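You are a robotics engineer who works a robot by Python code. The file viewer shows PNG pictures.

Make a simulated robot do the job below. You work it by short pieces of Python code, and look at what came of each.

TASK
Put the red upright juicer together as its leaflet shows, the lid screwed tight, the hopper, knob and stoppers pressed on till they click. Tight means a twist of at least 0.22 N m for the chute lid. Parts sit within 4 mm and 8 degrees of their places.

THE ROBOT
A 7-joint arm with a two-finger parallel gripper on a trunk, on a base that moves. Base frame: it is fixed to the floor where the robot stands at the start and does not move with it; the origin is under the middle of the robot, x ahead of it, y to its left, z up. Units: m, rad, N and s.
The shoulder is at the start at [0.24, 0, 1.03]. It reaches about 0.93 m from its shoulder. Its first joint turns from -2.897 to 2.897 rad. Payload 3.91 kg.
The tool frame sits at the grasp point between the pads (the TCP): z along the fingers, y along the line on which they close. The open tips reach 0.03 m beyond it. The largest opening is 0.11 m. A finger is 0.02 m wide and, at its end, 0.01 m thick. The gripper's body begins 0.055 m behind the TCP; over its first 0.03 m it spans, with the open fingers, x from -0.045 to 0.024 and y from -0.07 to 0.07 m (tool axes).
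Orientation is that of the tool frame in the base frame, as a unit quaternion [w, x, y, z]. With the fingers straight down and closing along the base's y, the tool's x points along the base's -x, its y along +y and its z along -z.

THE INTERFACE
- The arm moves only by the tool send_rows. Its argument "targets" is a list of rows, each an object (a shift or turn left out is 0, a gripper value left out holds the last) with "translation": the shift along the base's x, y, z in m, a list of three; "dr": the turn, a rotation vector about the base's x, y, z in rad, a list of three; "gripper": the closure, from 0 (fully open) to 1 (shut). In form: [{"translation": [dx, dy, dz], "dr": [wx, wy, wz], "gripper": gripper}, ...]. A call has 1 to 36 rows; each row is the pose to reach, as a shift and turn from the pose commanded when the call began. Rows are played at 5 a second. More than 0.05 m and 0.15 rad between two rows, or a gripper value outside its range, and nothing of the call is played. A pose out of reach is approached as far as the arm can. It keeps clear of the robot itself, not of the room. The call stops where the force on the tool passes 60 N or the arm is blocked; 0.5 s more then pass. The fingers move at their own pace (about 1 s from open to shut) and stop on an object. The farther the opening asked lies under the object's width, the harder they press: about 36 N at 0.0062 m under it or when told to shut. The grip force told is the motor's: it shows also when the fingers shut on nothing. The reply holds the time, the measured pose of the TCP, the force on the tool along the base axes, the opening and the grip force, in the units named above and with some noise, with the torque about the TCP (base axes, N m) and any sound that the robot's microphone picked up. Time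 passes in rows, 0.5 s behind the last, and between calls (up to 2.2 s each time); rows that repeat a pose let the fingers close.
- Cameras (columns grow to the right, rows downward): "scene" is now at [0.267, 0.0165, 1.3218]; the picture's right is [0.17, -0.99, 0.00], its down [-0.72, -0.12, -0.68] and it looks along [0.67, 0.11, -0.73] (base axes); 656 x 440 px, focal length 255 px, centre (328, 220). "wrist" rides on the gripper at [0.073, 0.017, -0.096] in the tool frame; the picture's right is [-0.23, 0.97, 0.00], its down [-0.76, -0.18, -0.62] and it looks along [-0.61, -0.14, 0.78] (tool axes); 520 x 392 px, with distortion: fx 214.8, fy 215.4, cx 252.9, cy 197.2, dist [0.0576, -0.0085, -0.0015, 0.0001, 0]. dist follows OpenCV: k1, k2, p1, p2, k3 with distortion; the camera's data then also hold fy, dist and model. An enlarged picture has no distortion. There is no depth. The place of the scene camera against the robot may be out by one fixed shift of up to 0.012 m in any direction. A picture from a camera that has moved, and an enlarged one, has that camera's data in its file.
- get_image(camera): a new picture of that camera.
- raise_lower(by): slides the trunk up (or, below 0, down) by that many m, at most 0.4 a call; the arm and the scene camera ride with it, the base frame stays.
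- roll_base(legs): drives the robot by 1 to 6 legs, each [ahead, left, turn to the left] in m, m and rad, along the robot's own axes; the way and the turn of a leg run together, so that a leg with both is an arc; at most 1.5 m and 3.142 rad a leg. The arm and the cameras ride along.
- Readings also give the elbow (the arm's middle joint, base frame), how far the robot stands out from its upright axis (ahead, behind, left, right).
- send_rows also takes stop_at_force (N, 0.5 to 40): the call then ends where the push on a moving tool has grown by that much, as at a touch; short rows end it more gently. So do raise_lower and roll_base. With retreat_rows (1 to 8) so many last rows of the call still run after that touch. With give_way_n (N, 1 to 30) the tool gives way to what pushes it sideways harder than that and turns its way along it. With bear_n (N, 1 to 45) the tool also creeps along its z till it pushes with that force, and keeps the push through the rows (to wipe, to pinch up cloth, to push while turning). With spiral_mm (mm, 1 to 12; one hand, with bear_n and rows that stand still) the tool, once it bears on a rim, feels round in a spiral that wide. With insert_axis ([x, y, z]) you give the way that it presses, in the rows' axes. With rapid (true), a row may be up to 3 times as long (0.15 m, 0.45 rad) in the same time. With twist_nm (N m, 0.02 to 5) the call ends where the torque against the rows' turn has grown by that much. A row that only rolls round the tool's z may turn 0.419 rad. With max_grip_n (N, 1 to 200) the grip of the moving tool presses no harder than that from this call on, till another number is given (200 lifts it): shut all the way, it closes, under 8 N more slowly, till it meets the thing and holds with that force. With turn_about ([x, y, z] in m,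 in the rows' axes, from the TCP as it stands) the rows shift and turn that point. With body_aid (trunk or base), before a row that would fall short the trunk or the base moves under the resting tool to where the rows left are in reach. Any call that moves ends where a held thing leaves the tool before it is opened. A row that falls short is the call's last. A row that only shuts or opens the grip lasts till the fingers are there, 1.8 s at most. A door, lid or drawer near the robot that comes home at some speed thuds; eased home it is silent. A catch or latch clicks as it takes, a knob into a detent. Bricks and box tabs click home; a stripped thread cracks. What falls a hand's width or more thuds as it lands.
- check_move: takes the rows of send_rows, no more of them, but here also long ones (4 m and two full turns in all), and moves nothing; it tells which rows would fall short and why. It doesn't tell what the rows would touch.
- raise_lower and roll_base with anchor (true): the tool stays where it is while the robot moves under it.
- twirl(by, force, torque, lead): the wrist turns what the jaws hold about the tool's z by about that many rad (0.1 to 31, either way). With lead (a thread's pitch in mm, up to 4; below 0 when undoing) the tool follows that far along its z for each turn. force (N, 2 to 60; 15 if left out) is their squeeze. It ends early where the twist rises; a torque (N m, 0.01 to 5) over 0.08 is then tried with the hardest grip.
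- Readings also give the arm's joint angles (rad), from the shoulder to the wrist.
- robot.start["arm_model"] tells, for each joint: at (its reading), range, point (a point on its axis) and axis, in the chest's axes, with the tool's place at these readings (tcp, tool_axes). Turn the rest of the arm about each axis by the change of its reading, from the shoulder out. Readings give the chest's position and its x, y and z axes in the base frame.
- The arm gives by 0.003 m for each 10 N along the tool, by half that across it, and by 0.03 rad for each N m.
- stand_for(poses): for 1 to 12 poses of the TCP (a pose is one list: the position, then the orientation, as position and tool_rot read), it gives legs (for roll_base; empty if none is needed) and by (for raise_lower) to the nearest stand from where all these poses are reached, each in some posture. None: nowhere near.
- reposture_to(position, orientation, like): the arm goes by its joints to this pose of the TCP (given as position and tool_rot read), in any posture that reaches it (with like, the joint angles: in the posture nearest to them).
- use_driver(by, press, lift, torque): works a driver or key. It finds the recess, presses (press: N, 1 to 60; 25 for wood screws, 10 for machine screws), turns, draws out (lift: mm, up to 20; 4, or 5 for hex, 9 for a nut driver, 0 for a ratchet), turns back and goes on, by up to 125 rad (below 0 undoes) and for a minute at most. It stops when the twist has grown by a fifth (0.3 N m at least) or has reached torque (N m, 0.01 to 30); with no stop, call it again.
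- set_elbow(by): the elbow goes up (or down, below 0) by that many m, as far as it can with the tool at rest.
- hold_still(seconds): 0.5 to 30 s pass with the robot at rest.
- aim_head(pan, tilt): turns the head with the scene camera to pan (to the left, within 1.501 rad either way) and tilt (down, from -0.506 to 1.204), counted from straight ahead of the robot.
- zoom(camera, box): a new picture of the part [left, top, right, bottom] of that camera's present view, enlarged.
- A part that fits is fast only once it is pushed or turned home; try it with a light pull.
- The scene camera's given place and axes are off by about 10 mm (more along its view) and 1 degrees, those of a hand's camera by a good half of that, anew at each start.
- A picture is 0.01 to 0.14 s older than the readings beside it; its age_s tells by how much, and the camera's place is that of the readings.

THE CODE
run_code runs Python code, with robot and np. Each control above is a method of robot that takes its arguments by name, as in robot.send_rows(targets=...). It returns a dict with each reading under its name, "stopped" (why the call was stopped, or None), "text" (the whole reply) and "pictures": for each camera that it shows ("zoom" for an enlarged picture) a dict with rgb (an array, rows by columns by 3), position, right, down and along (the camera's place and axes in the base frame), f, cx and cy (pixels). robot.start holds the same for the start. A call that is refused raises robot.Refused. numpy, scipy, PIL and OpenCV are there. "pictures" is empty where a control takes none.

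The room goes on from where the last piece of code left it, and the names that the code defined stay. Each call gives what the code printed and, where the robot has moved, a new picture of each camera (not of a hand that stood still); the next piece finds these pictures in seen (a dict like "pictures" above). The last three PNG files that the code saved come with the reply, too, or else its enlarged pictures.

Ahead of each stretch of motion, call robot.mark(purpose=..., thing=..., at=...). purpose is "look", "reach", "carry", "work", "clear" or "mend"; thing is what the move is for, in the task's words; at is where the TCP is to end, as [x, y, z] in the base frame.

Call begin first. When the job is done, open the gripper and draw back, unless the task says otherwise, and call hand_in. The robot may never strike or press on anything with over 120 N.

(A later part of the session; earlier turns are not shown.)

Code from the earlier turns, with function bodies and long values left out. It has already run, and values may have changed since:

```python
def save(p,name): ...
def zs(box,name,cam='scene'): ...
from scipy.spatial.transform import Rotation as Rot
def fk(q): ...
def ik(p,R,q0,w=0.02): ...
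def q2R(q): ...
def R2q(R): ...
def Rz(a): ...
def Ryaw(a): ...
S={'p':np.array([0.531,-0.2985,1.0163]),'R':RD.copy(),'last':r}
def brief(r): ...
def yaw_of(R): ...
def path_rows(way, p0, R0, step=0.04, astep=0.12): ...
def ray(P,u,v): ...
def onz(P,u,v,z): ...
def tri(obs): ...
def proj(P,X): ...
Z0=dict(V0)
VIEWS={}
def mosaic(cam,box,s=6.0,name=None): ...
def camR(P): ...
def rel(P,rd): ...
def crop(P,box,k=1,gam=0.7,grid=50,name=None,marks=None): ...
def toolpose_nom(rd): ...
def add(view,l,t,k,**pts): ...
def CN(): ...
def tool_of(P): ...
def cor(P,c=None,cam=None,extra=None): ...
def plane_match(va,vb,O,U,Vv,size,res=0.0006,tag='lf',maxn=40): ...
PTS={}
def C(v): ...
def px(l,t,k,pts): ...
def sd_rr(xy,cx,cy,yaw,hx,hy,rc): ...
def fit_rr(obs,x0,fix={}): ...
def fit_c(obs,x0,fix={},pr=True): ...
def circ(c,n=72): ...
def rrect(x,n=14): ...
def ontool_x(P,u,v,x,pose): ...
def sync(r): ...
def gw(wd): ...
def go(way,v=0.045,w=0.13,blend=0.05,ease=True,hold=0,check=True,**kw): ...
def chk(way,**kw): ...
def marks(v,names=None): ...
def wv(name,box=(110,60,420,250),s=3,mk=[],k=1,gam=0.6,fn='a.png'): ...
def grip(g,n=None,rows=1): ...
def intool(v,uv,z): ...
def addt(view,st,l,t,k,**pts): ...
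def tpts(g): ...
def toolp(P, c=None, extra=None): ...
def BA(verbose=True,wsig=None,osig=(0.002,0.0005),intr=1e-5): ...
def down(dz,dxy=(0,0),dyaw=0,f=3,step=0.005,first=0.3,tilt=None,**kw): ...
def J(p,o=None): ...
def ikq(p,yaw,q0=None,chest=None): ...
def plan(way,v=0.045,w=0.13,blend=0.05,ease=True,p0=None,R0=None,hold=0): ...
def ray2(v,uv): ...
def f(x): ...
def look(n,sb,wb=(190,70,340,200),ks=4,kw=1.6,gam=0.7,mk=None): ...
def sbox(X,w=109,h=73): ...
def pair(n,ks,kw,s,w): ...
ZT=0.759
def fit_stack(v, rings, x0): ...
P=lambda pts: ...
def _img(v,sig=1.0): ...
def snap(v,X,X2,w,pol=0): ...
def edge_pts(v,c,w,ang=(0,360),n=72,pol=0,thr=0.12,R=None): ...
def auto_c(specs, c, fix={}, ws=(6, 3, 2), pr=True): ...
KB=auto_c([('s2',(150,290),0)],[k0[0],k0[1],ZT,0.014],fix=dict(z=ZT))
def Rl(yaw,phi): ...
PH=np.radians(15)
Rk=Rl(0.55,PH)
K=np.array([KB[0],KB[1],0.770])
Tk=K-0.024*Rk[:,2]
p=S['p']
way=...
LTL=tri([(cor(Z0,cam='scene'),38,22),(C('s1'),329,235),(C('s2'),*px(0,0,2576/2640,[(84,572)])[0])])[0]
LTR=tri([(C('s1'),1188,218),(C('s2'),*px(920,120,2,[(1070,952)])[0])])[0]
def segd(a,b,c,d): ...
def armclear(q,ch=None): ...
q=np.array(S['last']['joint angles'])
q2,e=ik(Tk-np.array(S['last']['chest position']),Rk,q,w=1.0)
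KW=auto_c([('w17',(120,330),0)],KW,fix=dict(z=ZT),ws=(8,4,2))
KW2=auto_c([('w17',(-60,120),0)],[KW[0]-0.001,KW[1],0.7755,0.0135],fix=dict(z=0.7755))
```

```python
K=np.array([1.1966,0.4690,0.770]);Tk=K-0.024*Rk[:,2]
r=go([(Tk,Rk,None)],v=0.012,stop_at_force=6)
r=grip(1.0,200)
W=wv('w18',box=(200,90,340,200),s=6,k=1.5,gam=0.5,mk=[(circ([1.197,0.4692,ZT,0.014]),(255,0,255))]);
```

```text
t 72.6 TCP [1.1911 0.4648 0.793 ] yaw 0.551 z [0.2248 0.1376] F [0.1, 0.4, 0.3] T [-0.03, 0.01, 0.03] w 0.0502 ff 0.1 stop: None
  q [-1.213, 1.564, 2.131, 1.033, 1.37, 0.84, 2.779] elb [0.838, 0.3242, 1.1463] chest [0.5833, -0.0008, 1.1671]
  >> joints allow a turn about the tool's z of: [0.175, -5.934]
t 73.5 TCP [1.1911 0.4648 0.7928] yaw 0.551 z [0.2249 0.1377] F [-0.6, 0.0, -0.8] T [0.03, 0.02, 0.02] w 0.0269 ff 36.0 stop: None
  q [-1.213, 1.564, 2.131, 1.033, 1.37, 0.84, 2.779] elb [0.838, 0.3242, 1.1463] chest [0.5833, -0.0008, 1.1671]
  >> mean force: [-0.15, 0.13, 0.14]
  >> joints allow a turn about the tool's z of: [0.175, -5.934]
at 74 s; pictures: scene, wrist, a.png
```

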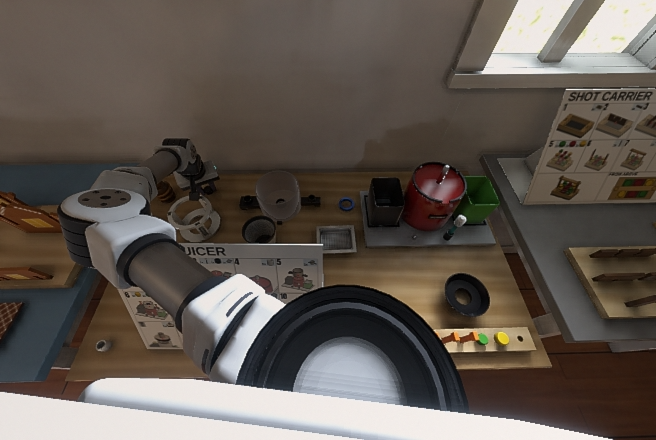

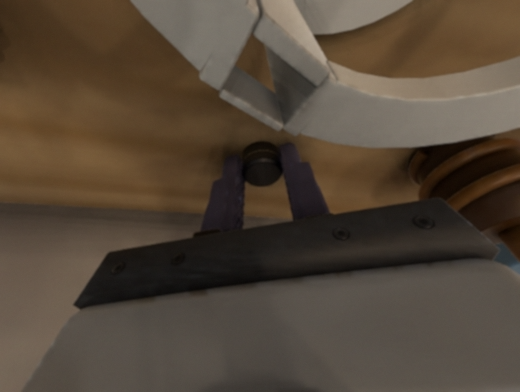

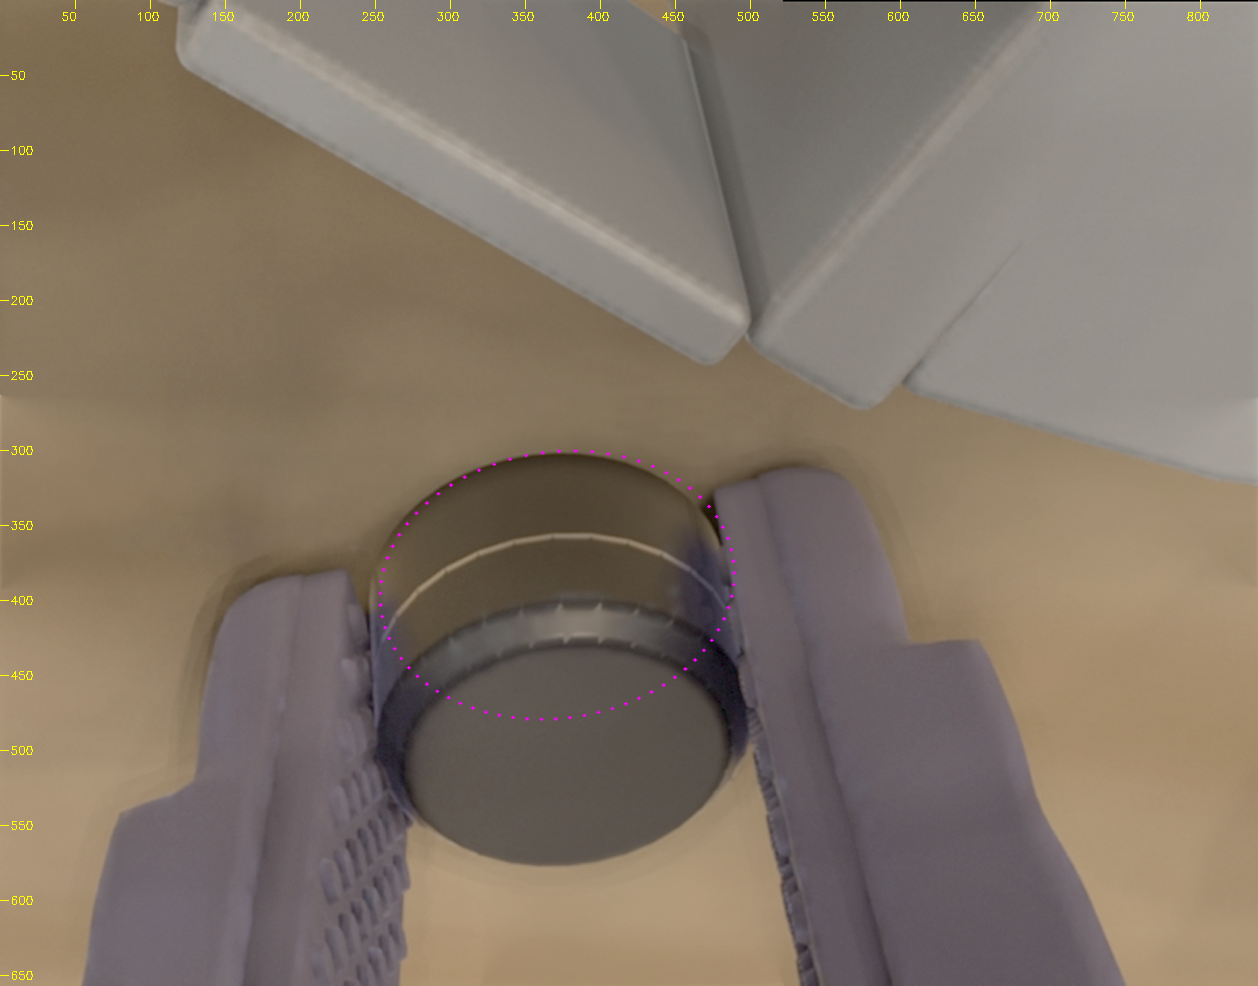

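```python
kb=auto_c([('w18',(140,290),0)],[1.197,0.4685,ZT,0.014],fix=dict(z=ZT,r=0.014))
kin=S['R'].T@(kb[:3]-S['p']);kax=S['R'].T@[0,0,1];print(kin,kax)
Pg=PTS['peg'];Rp=Rl(-0.15,PH);Tp=Pg+[0,0,0.007]-Rp@kin;print(Tp)
robot.mark(purpose='carry',thing='knob',at=(Tp-[0,0,0.014]).tolist())
p=S['p']
r=go([(p+[0.003,0,0.13],Rk,None),([1.11,0.15,0.96],Rl(0.25,PH),None),([1.055,-0.19,0.93],Rp,None),(Tp+[-0.004,0,0.035],Rp,None),(Tp,Rp,None)],blend=0.05)
look(19,sbox(Pg+[0,0,0.02],109,73),wb=(200,80,340,200),ks=2.5,kw=1.6,gam=0.5)
```

```text
{'cx': 1.1974, 'cy': 0.4685, 'z': 0.759, 'r': 0.014} res rms 0.06 n 69
[ 0.0018 -0.0001  0.0345] [-0.2637 -0.0004 -0.9646]
[ 1.0704 -0.2093  0.8215]
t 78.4 TCP [ 1.0709 -0.2092  0.8217] yaw -0.147 z [ 0.2543 -0.0393] F [0.1, -0.2, 0.3] T [0.01, 0.02, 0.0] w 0.0269 ff 36.2 stop: None
  q [-0.456, 1.637, 2.016, 2.112, 2.035, 1.161, 1.491] elb [1.0216, 0.1247, 1.1696] chest [0.5837, -0.0016, 1.1609]
  >> joints allow a turn about the tool's z of: [1.745, -5.411]
at 78 s; pictures: scene, wrist, a.png, b.png
```

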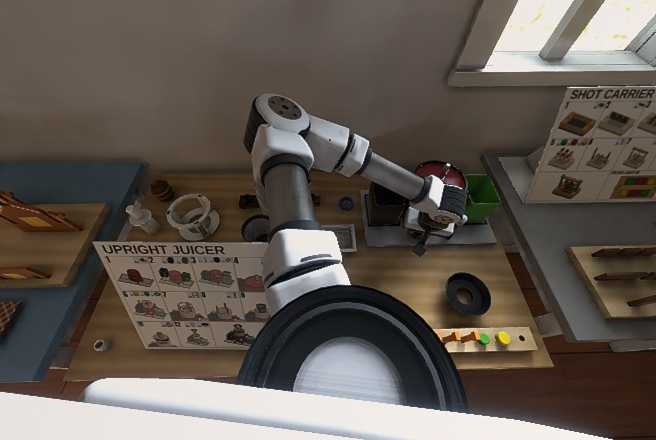

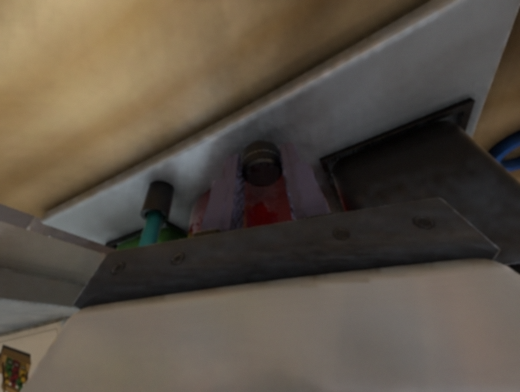

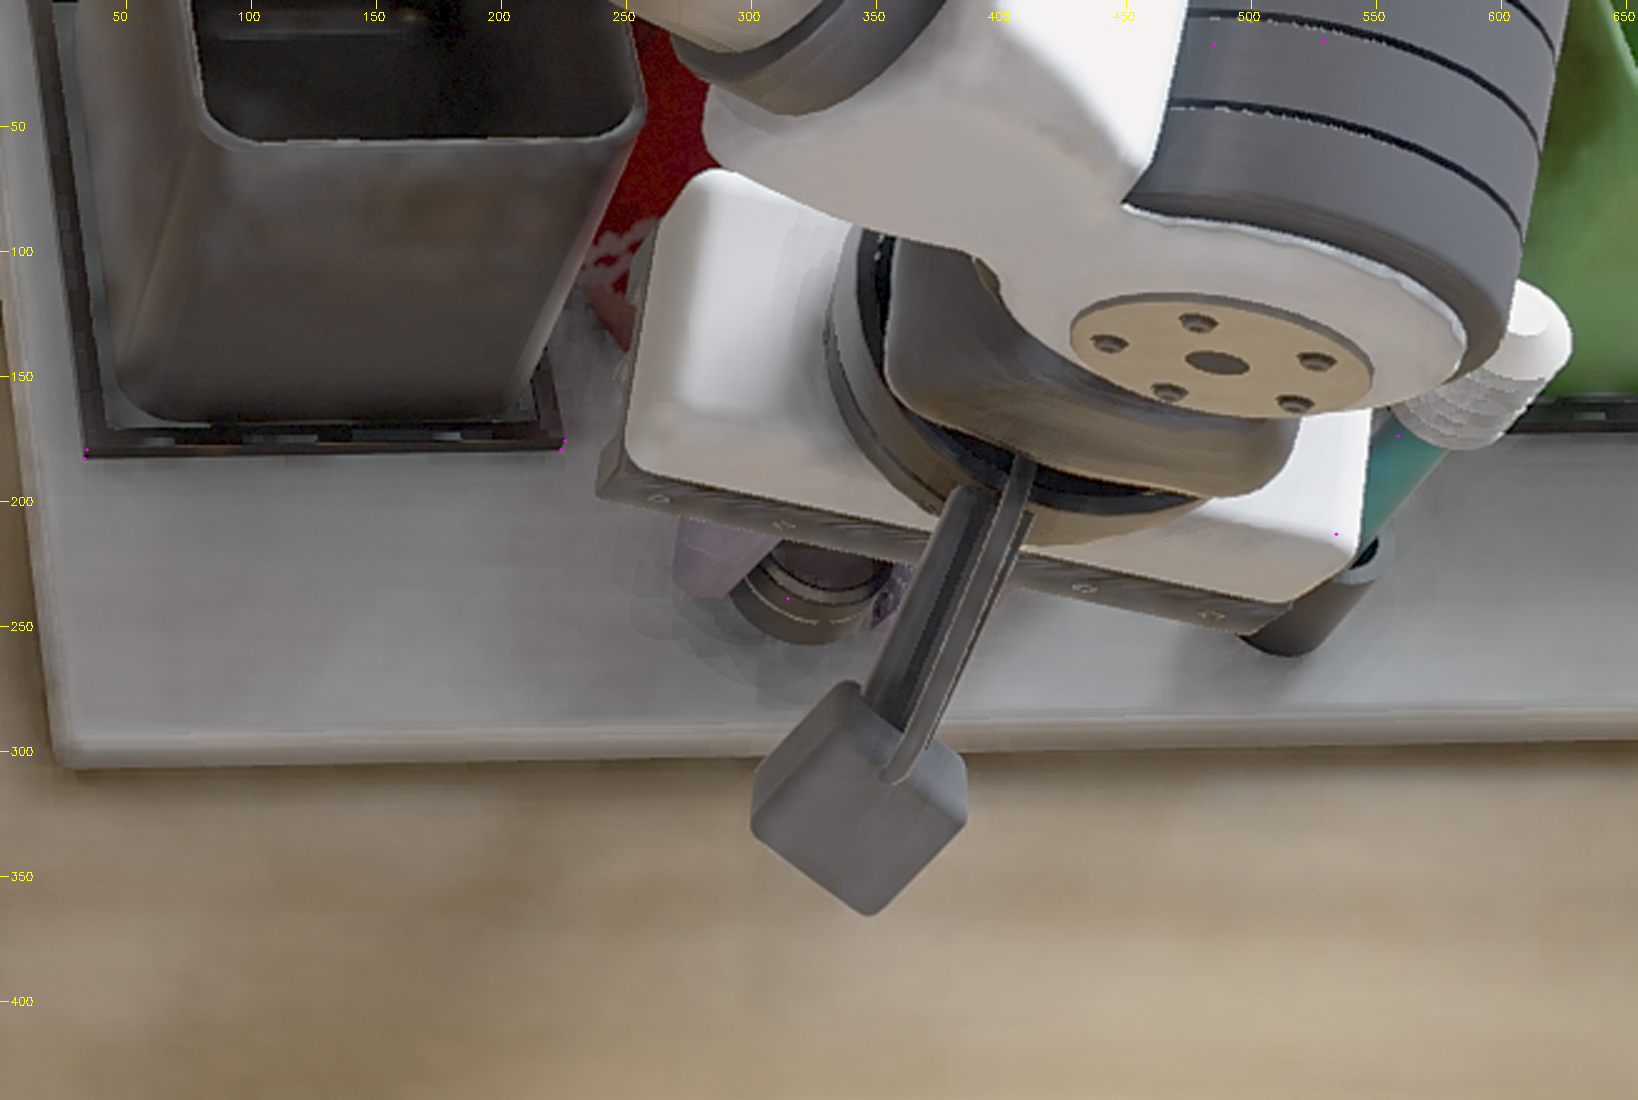

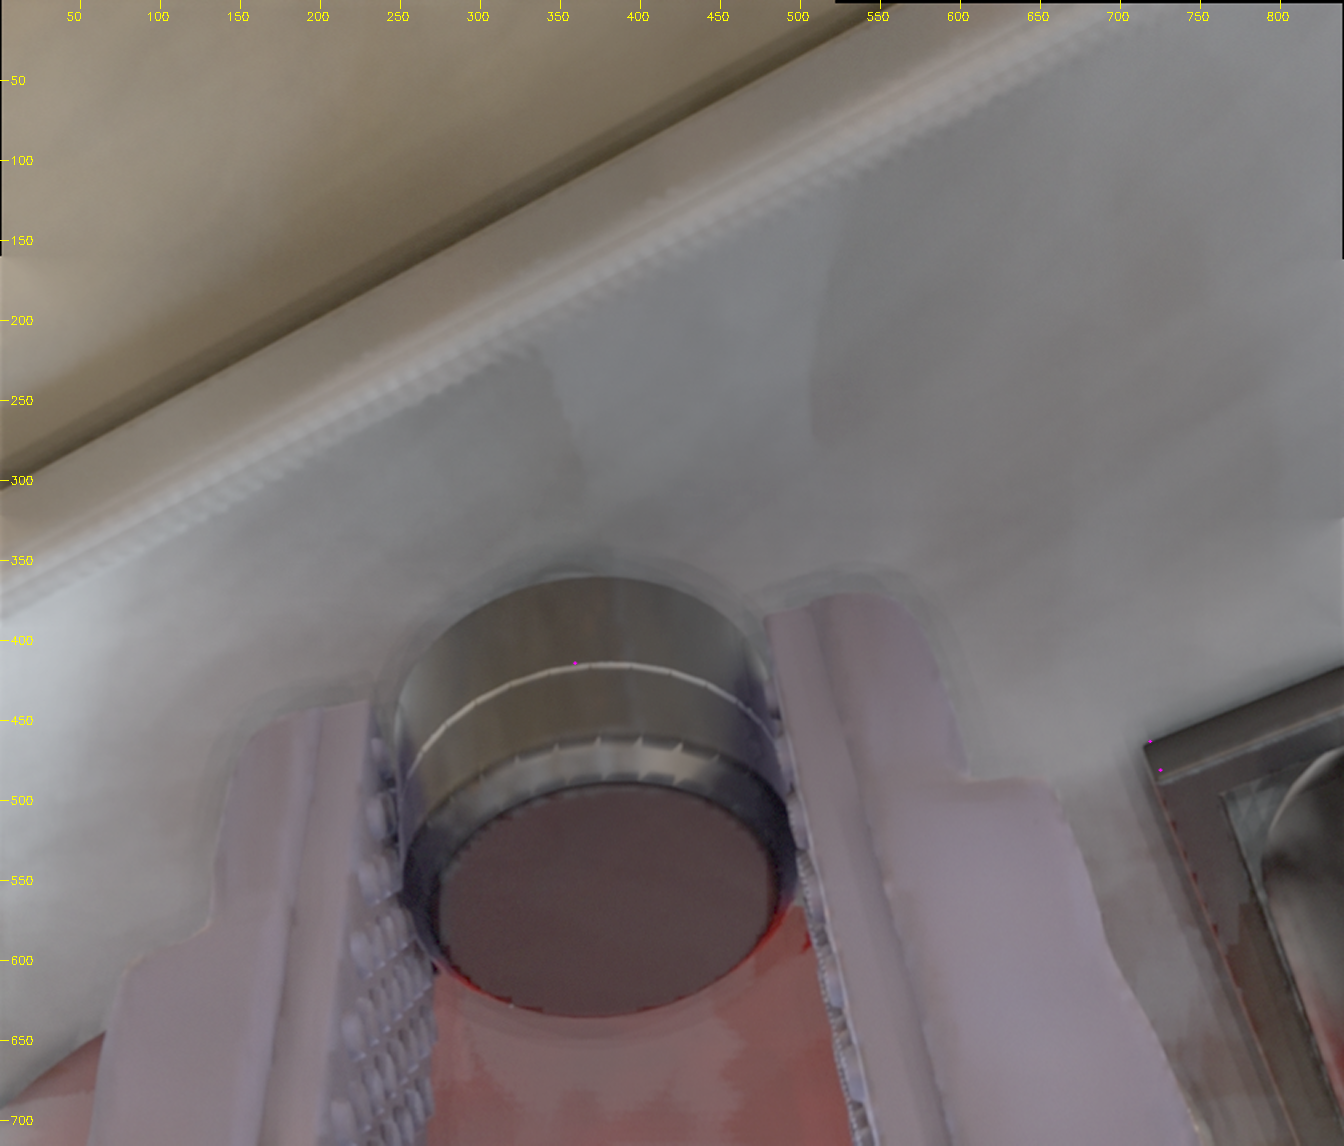

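```python
print(S['p']+S['R']@kin-Pg, S['R']@kax)
robot.mark(purpose='work',thing='knob',at=(Tp-[0,0,0.014]).tolist())
r=down(0.018,(-0.0003,-0.0005),0,f=6,step=0.003)
print(S['p']+S['R']@kin)
```

```text
[0.0004 0.     0.0072] [0.0067 0.0003 1.    ]
t 80.1 TCP [ 1.0724 -0.2097  0.8109] yaw -0.142 z [ 0.2629 -0.0379] F [3.0, -0.3, -0.5] T [-0.01, -0.08, -0.04] w 0.0269 ff 36.4 stop: stopped in row 6: the force on the tool changed by as much as was asked; the commanded pose now lies on the row's line, as far along as the tool got
  q [-0.449, 1.621, 2.039, 2.103, 2.07, 1.154, 1.473] elb [1.0217, 0.1238, 1.1636] chest [0.5839, -0.0017, 1.1608]
  >> joints allow a turn about the tool's z of: [1.745, -5.411]
  >> stopped in row 6: the force on the tool changed by as much as was asked; the commanded pose now lies on the row's line, as far along as the tool got
[ 1.0797 -0.2109  0.7771]
at 80 s; pictures: scene, wrist
```

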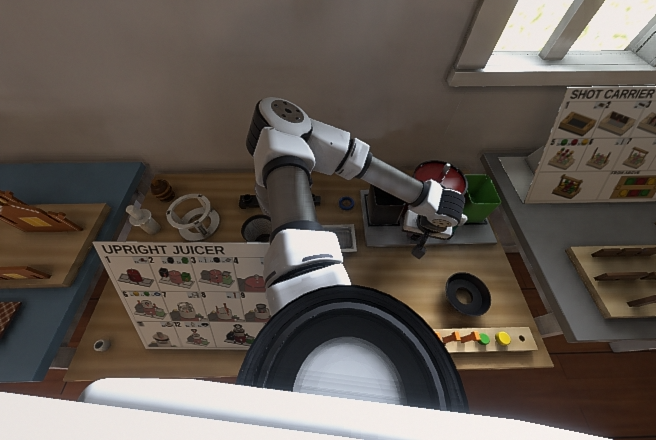

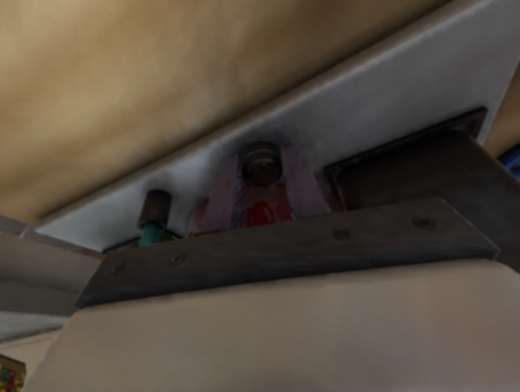

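```python
r=sync(robot.send_rows(targets=[{'translation':[0.001,0,0]}]*6,bear_n=20,insert_axis=[0,0,-1]))
print(S['p']+S['R']@kin)
W=wv('w20',box=(200,90,340,200),s=6,k=1.5,gam=0.5);
```

```text
t 81.4 TCP [ 1.0721 -0.2092  0.8055] yaw -0.145 z [ 0.2702 -0.0415] F [2.4, 2.4, 20.7] T [0.06, -0.11, 0.02] w 0.0269 ff 36.2 stop: None
  q [-0.443, 1.611, 2.051, 2.094, 2.091, 1.15, 1.466] elb [1.0219, 0.1229, 1.1605] chest [0.5831, 0.0004, 1.1625]
  >> mean force: [2.14, 2.11, 15.38]
  >> joints allow a turn about the tool's z of: [1.745, -5.411]
  >> heard: snap
[ 1.0797 -0.2105  0.7718]
at 81 s; pictures: scene, wrist, a.png
```

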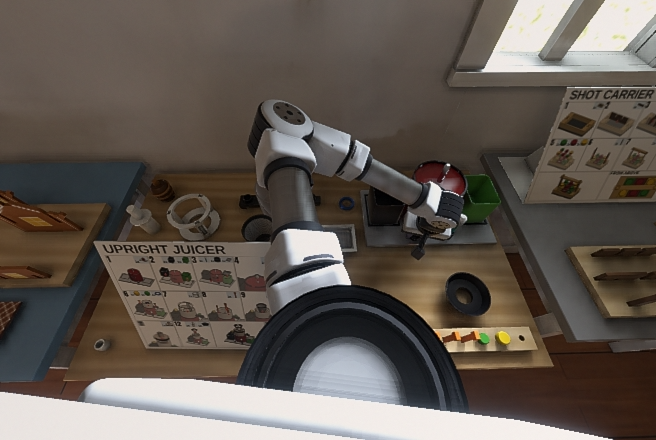

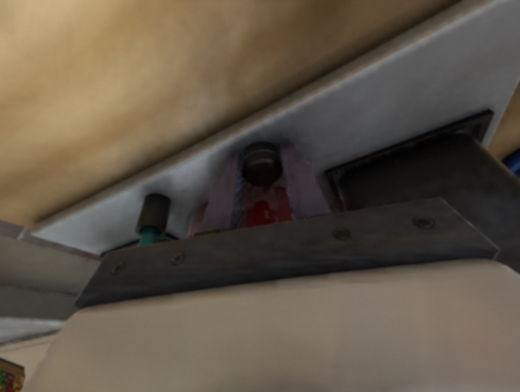

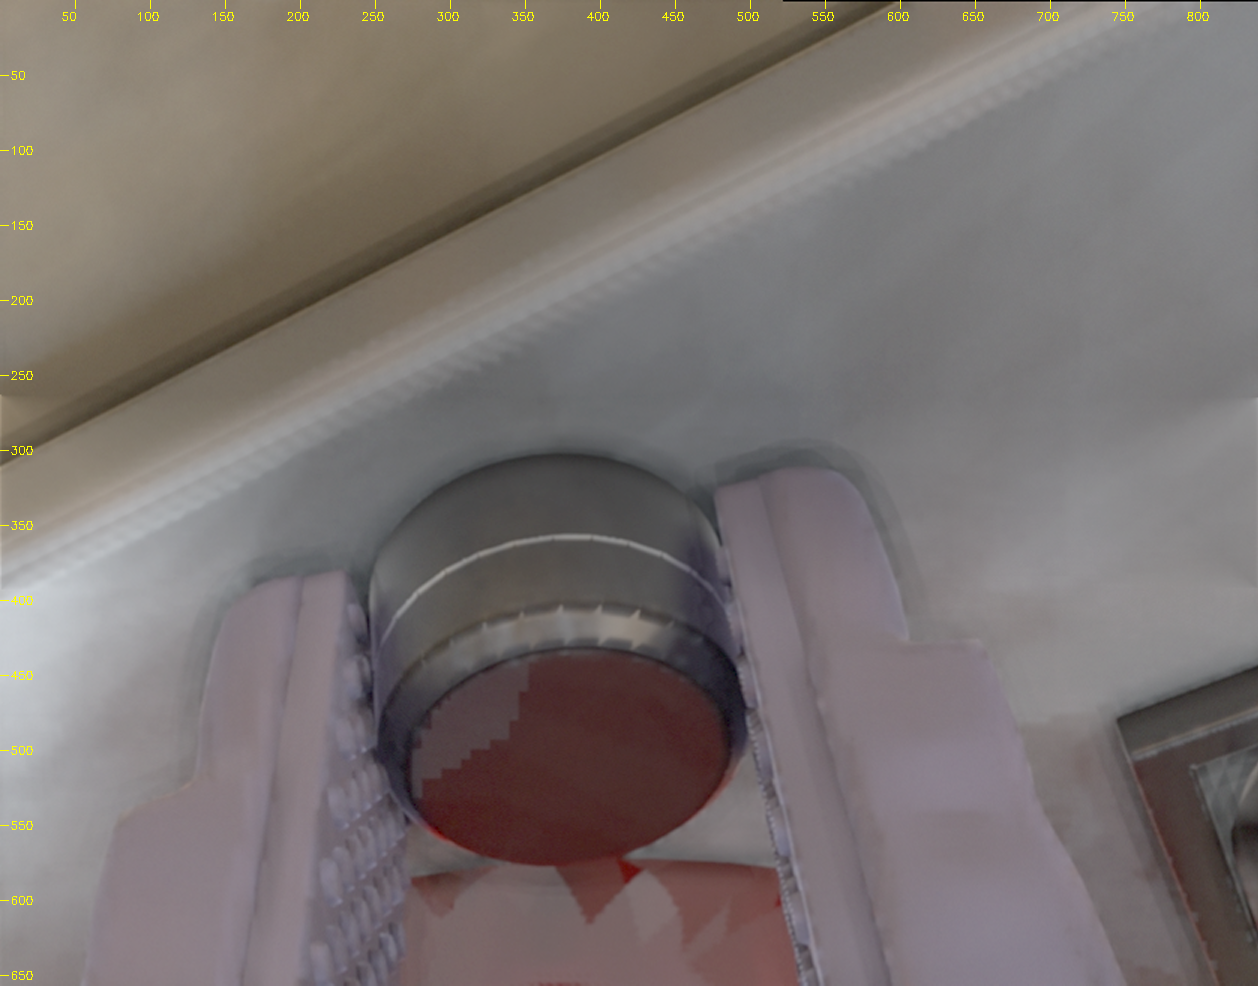

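```python
def pull(dz,dxy=(0,0)):
    rows=[{'translation':[dxy[0]*a,dxy[1]*a,dz*a]} for a in (0.5,0.85,1,1)]
    return sync(robot.send_rows(targets=rows))
r=pull(0.007,(0.0003,0.0003));print(S['p']+S['R']@kin)
```

```text
t 82.3 TCP [ 1.0723 -0.209   0.8075] yaw -0.146 z [ 0.2676 -0.0401] F [2.6, 1.2, 3.4] T [-0.08, -0.17, -0.03] w 0.0269 ff 36.4 stop: None
  q [-0.445, 1.614, 2.049, 2.098, 2.087, 1.148, 1.468] elb [1.0238, 0.1262, 1.163] chest [0.5833, -0.0008, 1.162]
  >> joints allow a turn about the tool's z of: [1.745, -5.411]
[ 1.0798 -0.2102  0.7737]
at 82 s; pictures: scene, wrist
```

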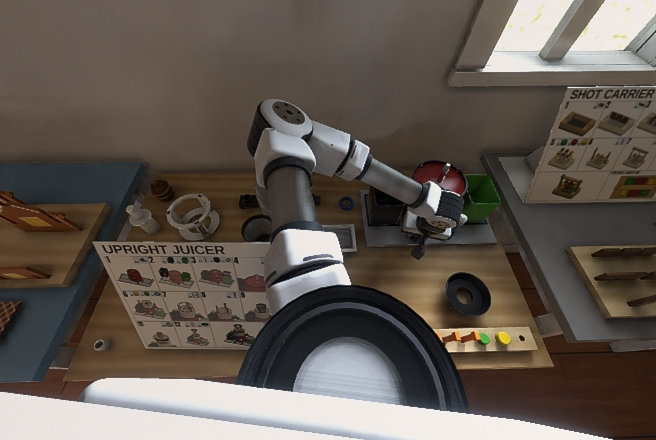

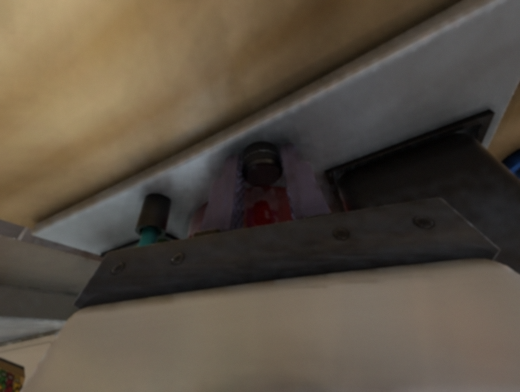

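```python
r=pull(0.003,(0.0006,0.0));print(S['p']+S['R']@kin)
# the sieve, measured from the stored pictures
print('sieve',[onz(C('s4'),*uv,0.779) for uv in px(0,0,1.6,[(62,490),(420,478),(447,738),(88,511),(396,503),(417,711)])])
crop(VIEWS['s1'],[1170,330,1350,480],6,0.6,name='a.png');crop(VIEWS['s1'],[690,285,850,440],7,0.6,name='b.png');
```

```text
t 83.2 TCP [ 1.0718 -0.2097  0.8057] yaw -0.144 z [ 0.2597 -0.0393] F [-0.2, 0.2, -2.7] T [-0.16, -0.03, -0.02] w 0.0269 ff 36.3 stop: None
  q [-0.445, 1.614, 2.047, 2.093, 2.072, 1.147, 1.478] elb [1.0204, 0.125, 1.1611] chest [0.5836, -0.001, 1.162]
  >> joints allow a turn about the tool's z of: [1.745, -5.411]
[ 1.079  -0.2109  0.7719]
sieve [array([1.0842, 0.0833, 0.779 ]), array([ 1.1002, -0.0293,  0.779 ]), array([ 1.0105, -0.0415,  0.779 ]), array([1.0773, 0.0742, 0.779 ]), array([ 1.0902, -0.0222,  0.779 ]), array([ 1.0185, -0.0322,  0.779 ])]
at 83 s; pictures: scene, wrist, a.png, b.png
```

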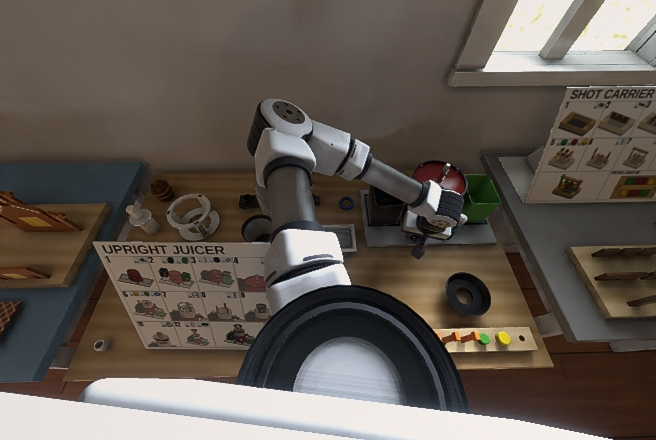

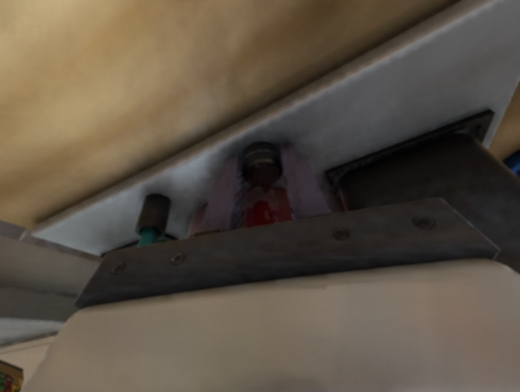

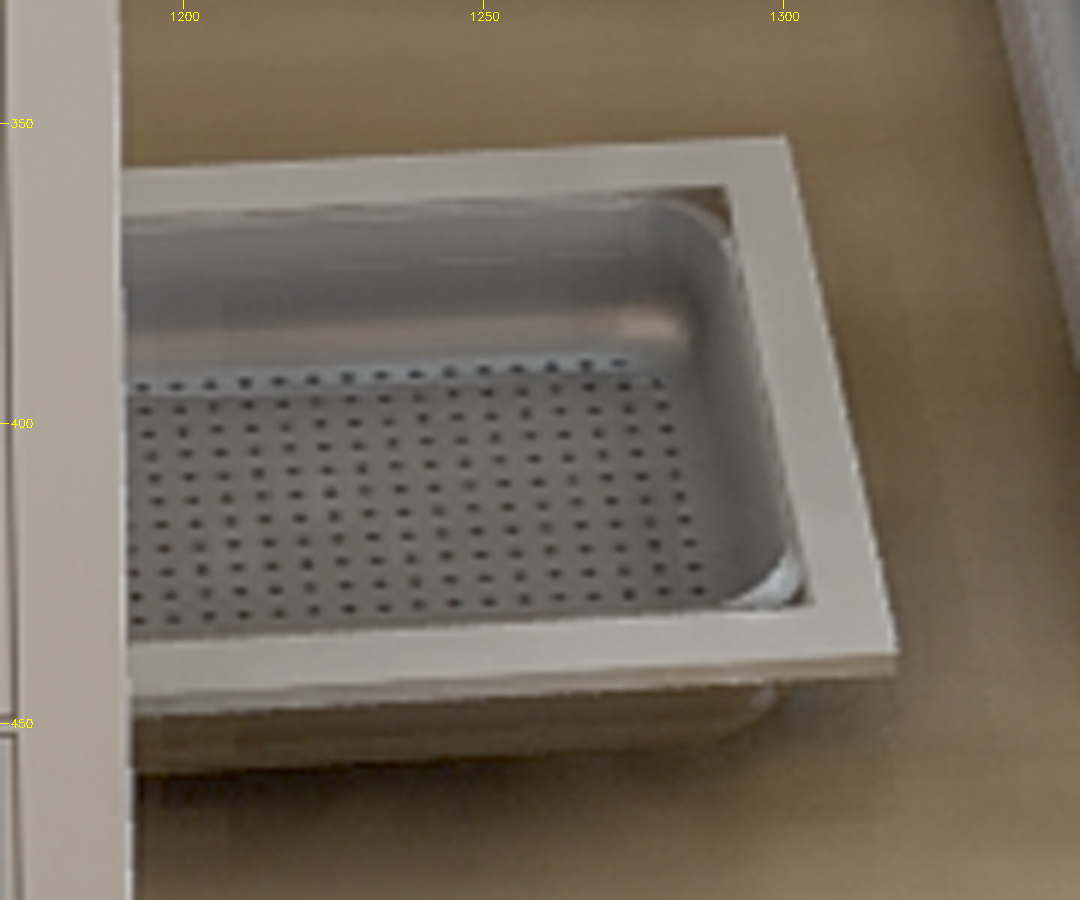

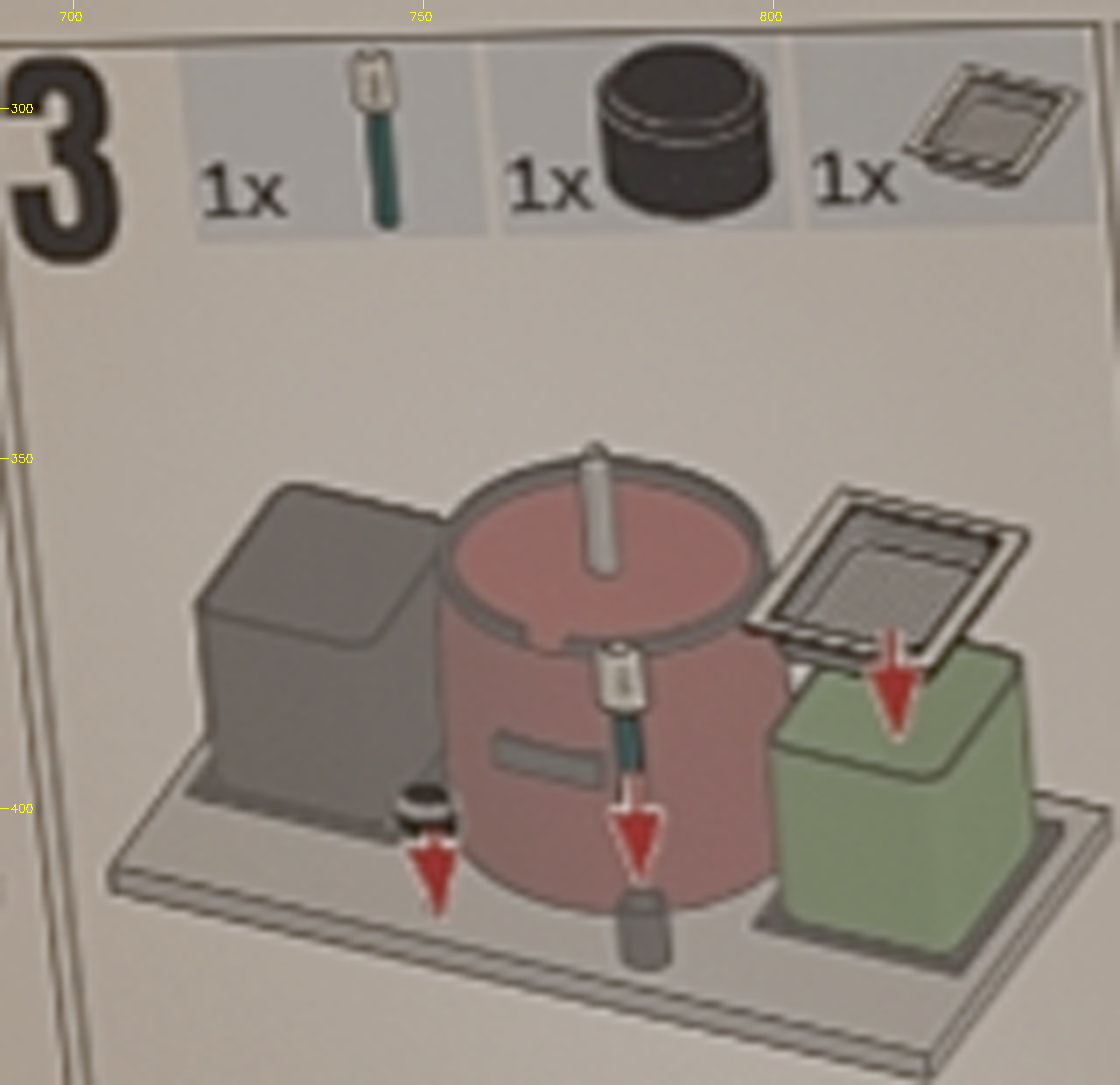

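```python
robot.mark(purpose='clear',thing='knob',at=[1.05,-0.205,0.87])
r=sync(robot.send_rows(targets=[{'translation':[0,0,-0.001],'gripper':gw(0.04)}]*3))
SVY=0.138;SVC=np.array([1.0474,0.0209]);Ts=SVC+0.044*np.array([np.sin(SVY),-np.cos(SVY)])
robot.mark(purpose='reach',thing='sieve',at=[Ts[0],Ts[1],0.801])
p=S['p']
r=go([(p+[-0.015,0.002,0.06],S['R'],None),([1.035,-0.11,0.92],0.8,0.0),([Ts[0],Ts[1],0.86],SVY+np.pi/2,0.0)],v=0.035,blend=0.03)
SV=np.array([SVC[0],SVC[1],0.779,SVY,0.04525,0.0568,0.0005])
W=wv('w21',box=(60,20,440,250),s=4,k=1.2,gam=0.6,mk=[(rrect(SV),(255,0,255)),(np.array([PTS[n] for n in PTS if n[:2]!='lf']),(0,255,0))]);
```

```text
t 83.9 TCP [ 1.072  -0.2099  0.806 ] yaw -0.144 z [ 0.2595 -0.0401] F [-0.2, -0.3, -0.1] T [0.0, -0.01, -0.04] w 0.0402 ff 0.1 stop: None
  q [-0.445, 1.614, 2.046, 2.093, 2.072, 1.145, 1.478] elb [1.0204, 0.125, 1.1611] chest [0.5834, -0.001, 1.1622]
  >> mean force: [-0.21, -0.17, 0.22]
  >> joints allow a turn about the tool's z of: [1.745, -5.411]
t 87.9 TCP [ 1.0531 -0.0229  0.8592] yaw 1.703 z [-0.0038 -0.0084] F [0.2, -0.5, 0.7] T [0.0, 0.02, -0.02] w 0.11 ff 0.1 stop: None
  q [-1.016, 1.665, 1.906, 2.22, 1.693, 1.241, 0.227] elb [0.9069, 0.2838, 1.1846] chest [0.5835, -0.0009, 1.1619]
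  >> joints allow a turn about the tool's z of: [2.793, -3.316]
at 88 s; pictures: scene, wrist, a.png
```

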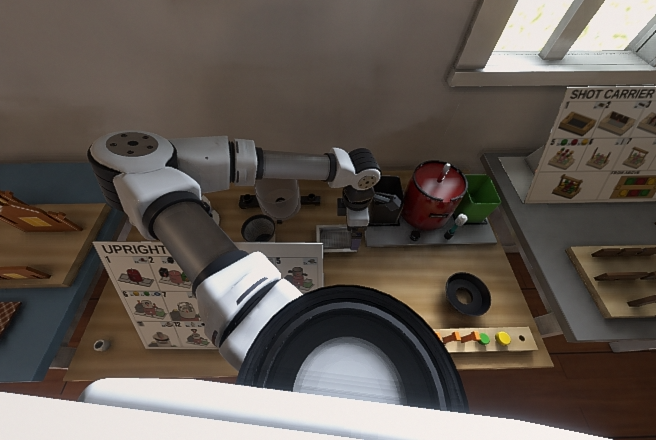

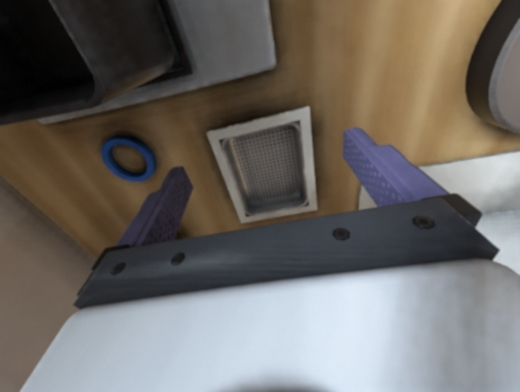

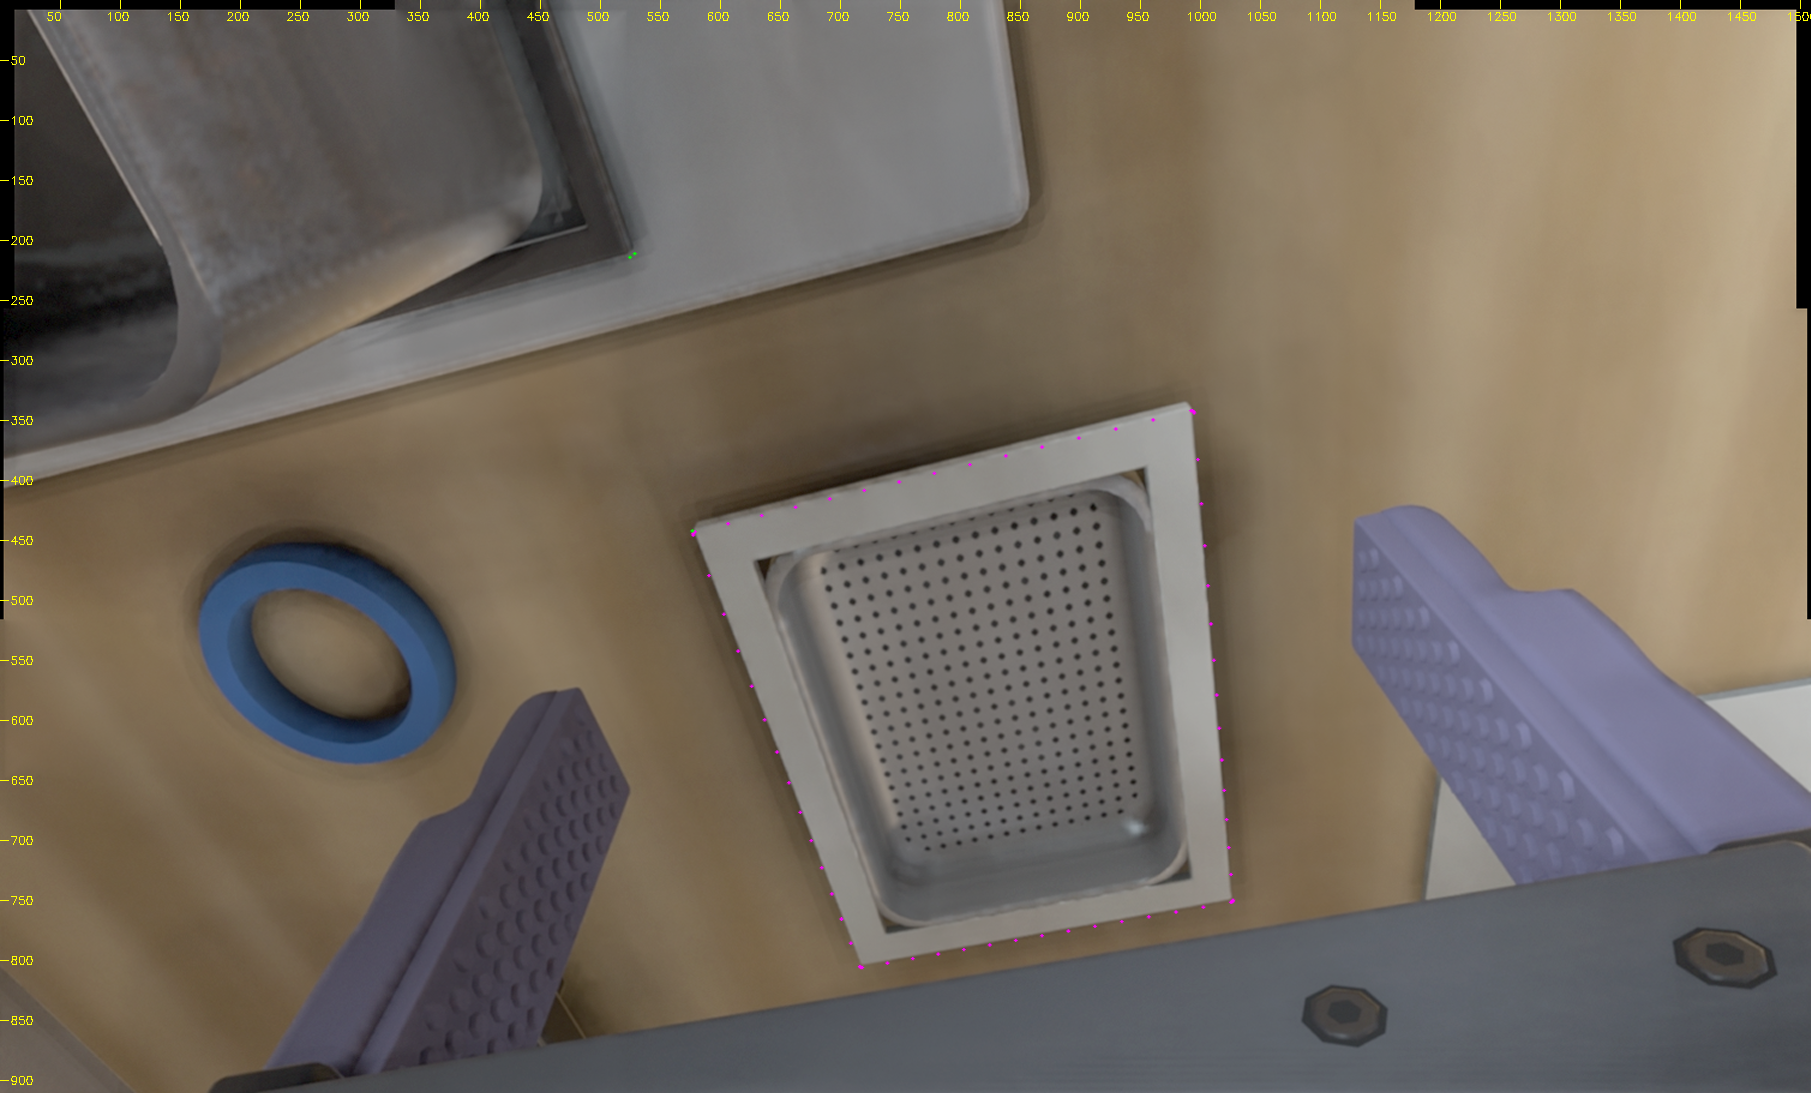

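```python
def pred(p,R):
    q=np.array(S['last']['joint angles']);Rc=np.array(S['last']['chest axes']).T;ch=np.array(S['last']['chest position'])
    for a in np.linspace(0,1,6)[1:]:
        Ra=Rot.from_rotvec(a*Rot.from_matrix(R@S['R'].T).as_rotvec()).as_matrix()@S['R']
        q,e=ik(Rc.T@(S['p']+(np.array(p)-S['p'])*a-ch),Rc.T@Ra,q,w=1.0)
    return q.round(2),armclear(q)
print(pred([Ts[0],Ts[1],0.801],Ryaw(SVY+np.pi/2)))
r=go([([Ts[0],Ts[1],0.8005],SVY+np.pi/2,None)],v=0.02)
r=grip(1.0,30)
W=wv('w22',box=(150,80,380,250),s=5,k=1.3,gam=0.6,mk=[(rrect(SV),(255,0,255))]);
```

```text
(array([-0.98,  1.58,  2.03,  2.16,  1.83,  1.19,  0.2 ]), {'elbow': array([0.913, 0.278, 1.149]), 'upper': np.float64(0.142), 'fore': np.float64(0.116), 'elb': np.float64(0.13), 'wrist': np.float64(0.165)})
t 89.2 TCP [ 1.0543 -0.0211  0.8008] yaw 1.711 z [ 0.0045 -0.001 ] F [0.2, 0.3, -0.6] T [0.0, 0.02, 0.0] w 0.11 ff 0.0 stop: None
  q [-0.979, 1.574, 2.026, 2.157, 1.836, 1.194, 0.197] elb [0.9128, 0.2802, 1.1489] chest [0.5835, -0.0009, 1.1618]
  >> joints allow a turn about the tool's z of: [2.793, -3.665]
t 90.5 TCP [ 1.0544 -0.0211  0.8009] yaw 1.711 z [ 0.0048 -0.0011] F [-0.1, -0.3, -0.6] T [-0.02, 0.02, 0.01] w 0.089 ff 26.7 stop: None
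  q [-0.979, 1.574, 2.025, 2.157, 1.836, 1.194, 0.197] elb [0.9128, 0.2802, 1.1489] chest [0.5834, -0.0009, 1.1618]
  >> mean force: [0.12, 0.11, 0.05]
  >> joints allow a turn about the tool's z of: [2.793, -3.665]
at 91 s; pictures: scene, wrist, a.png
```

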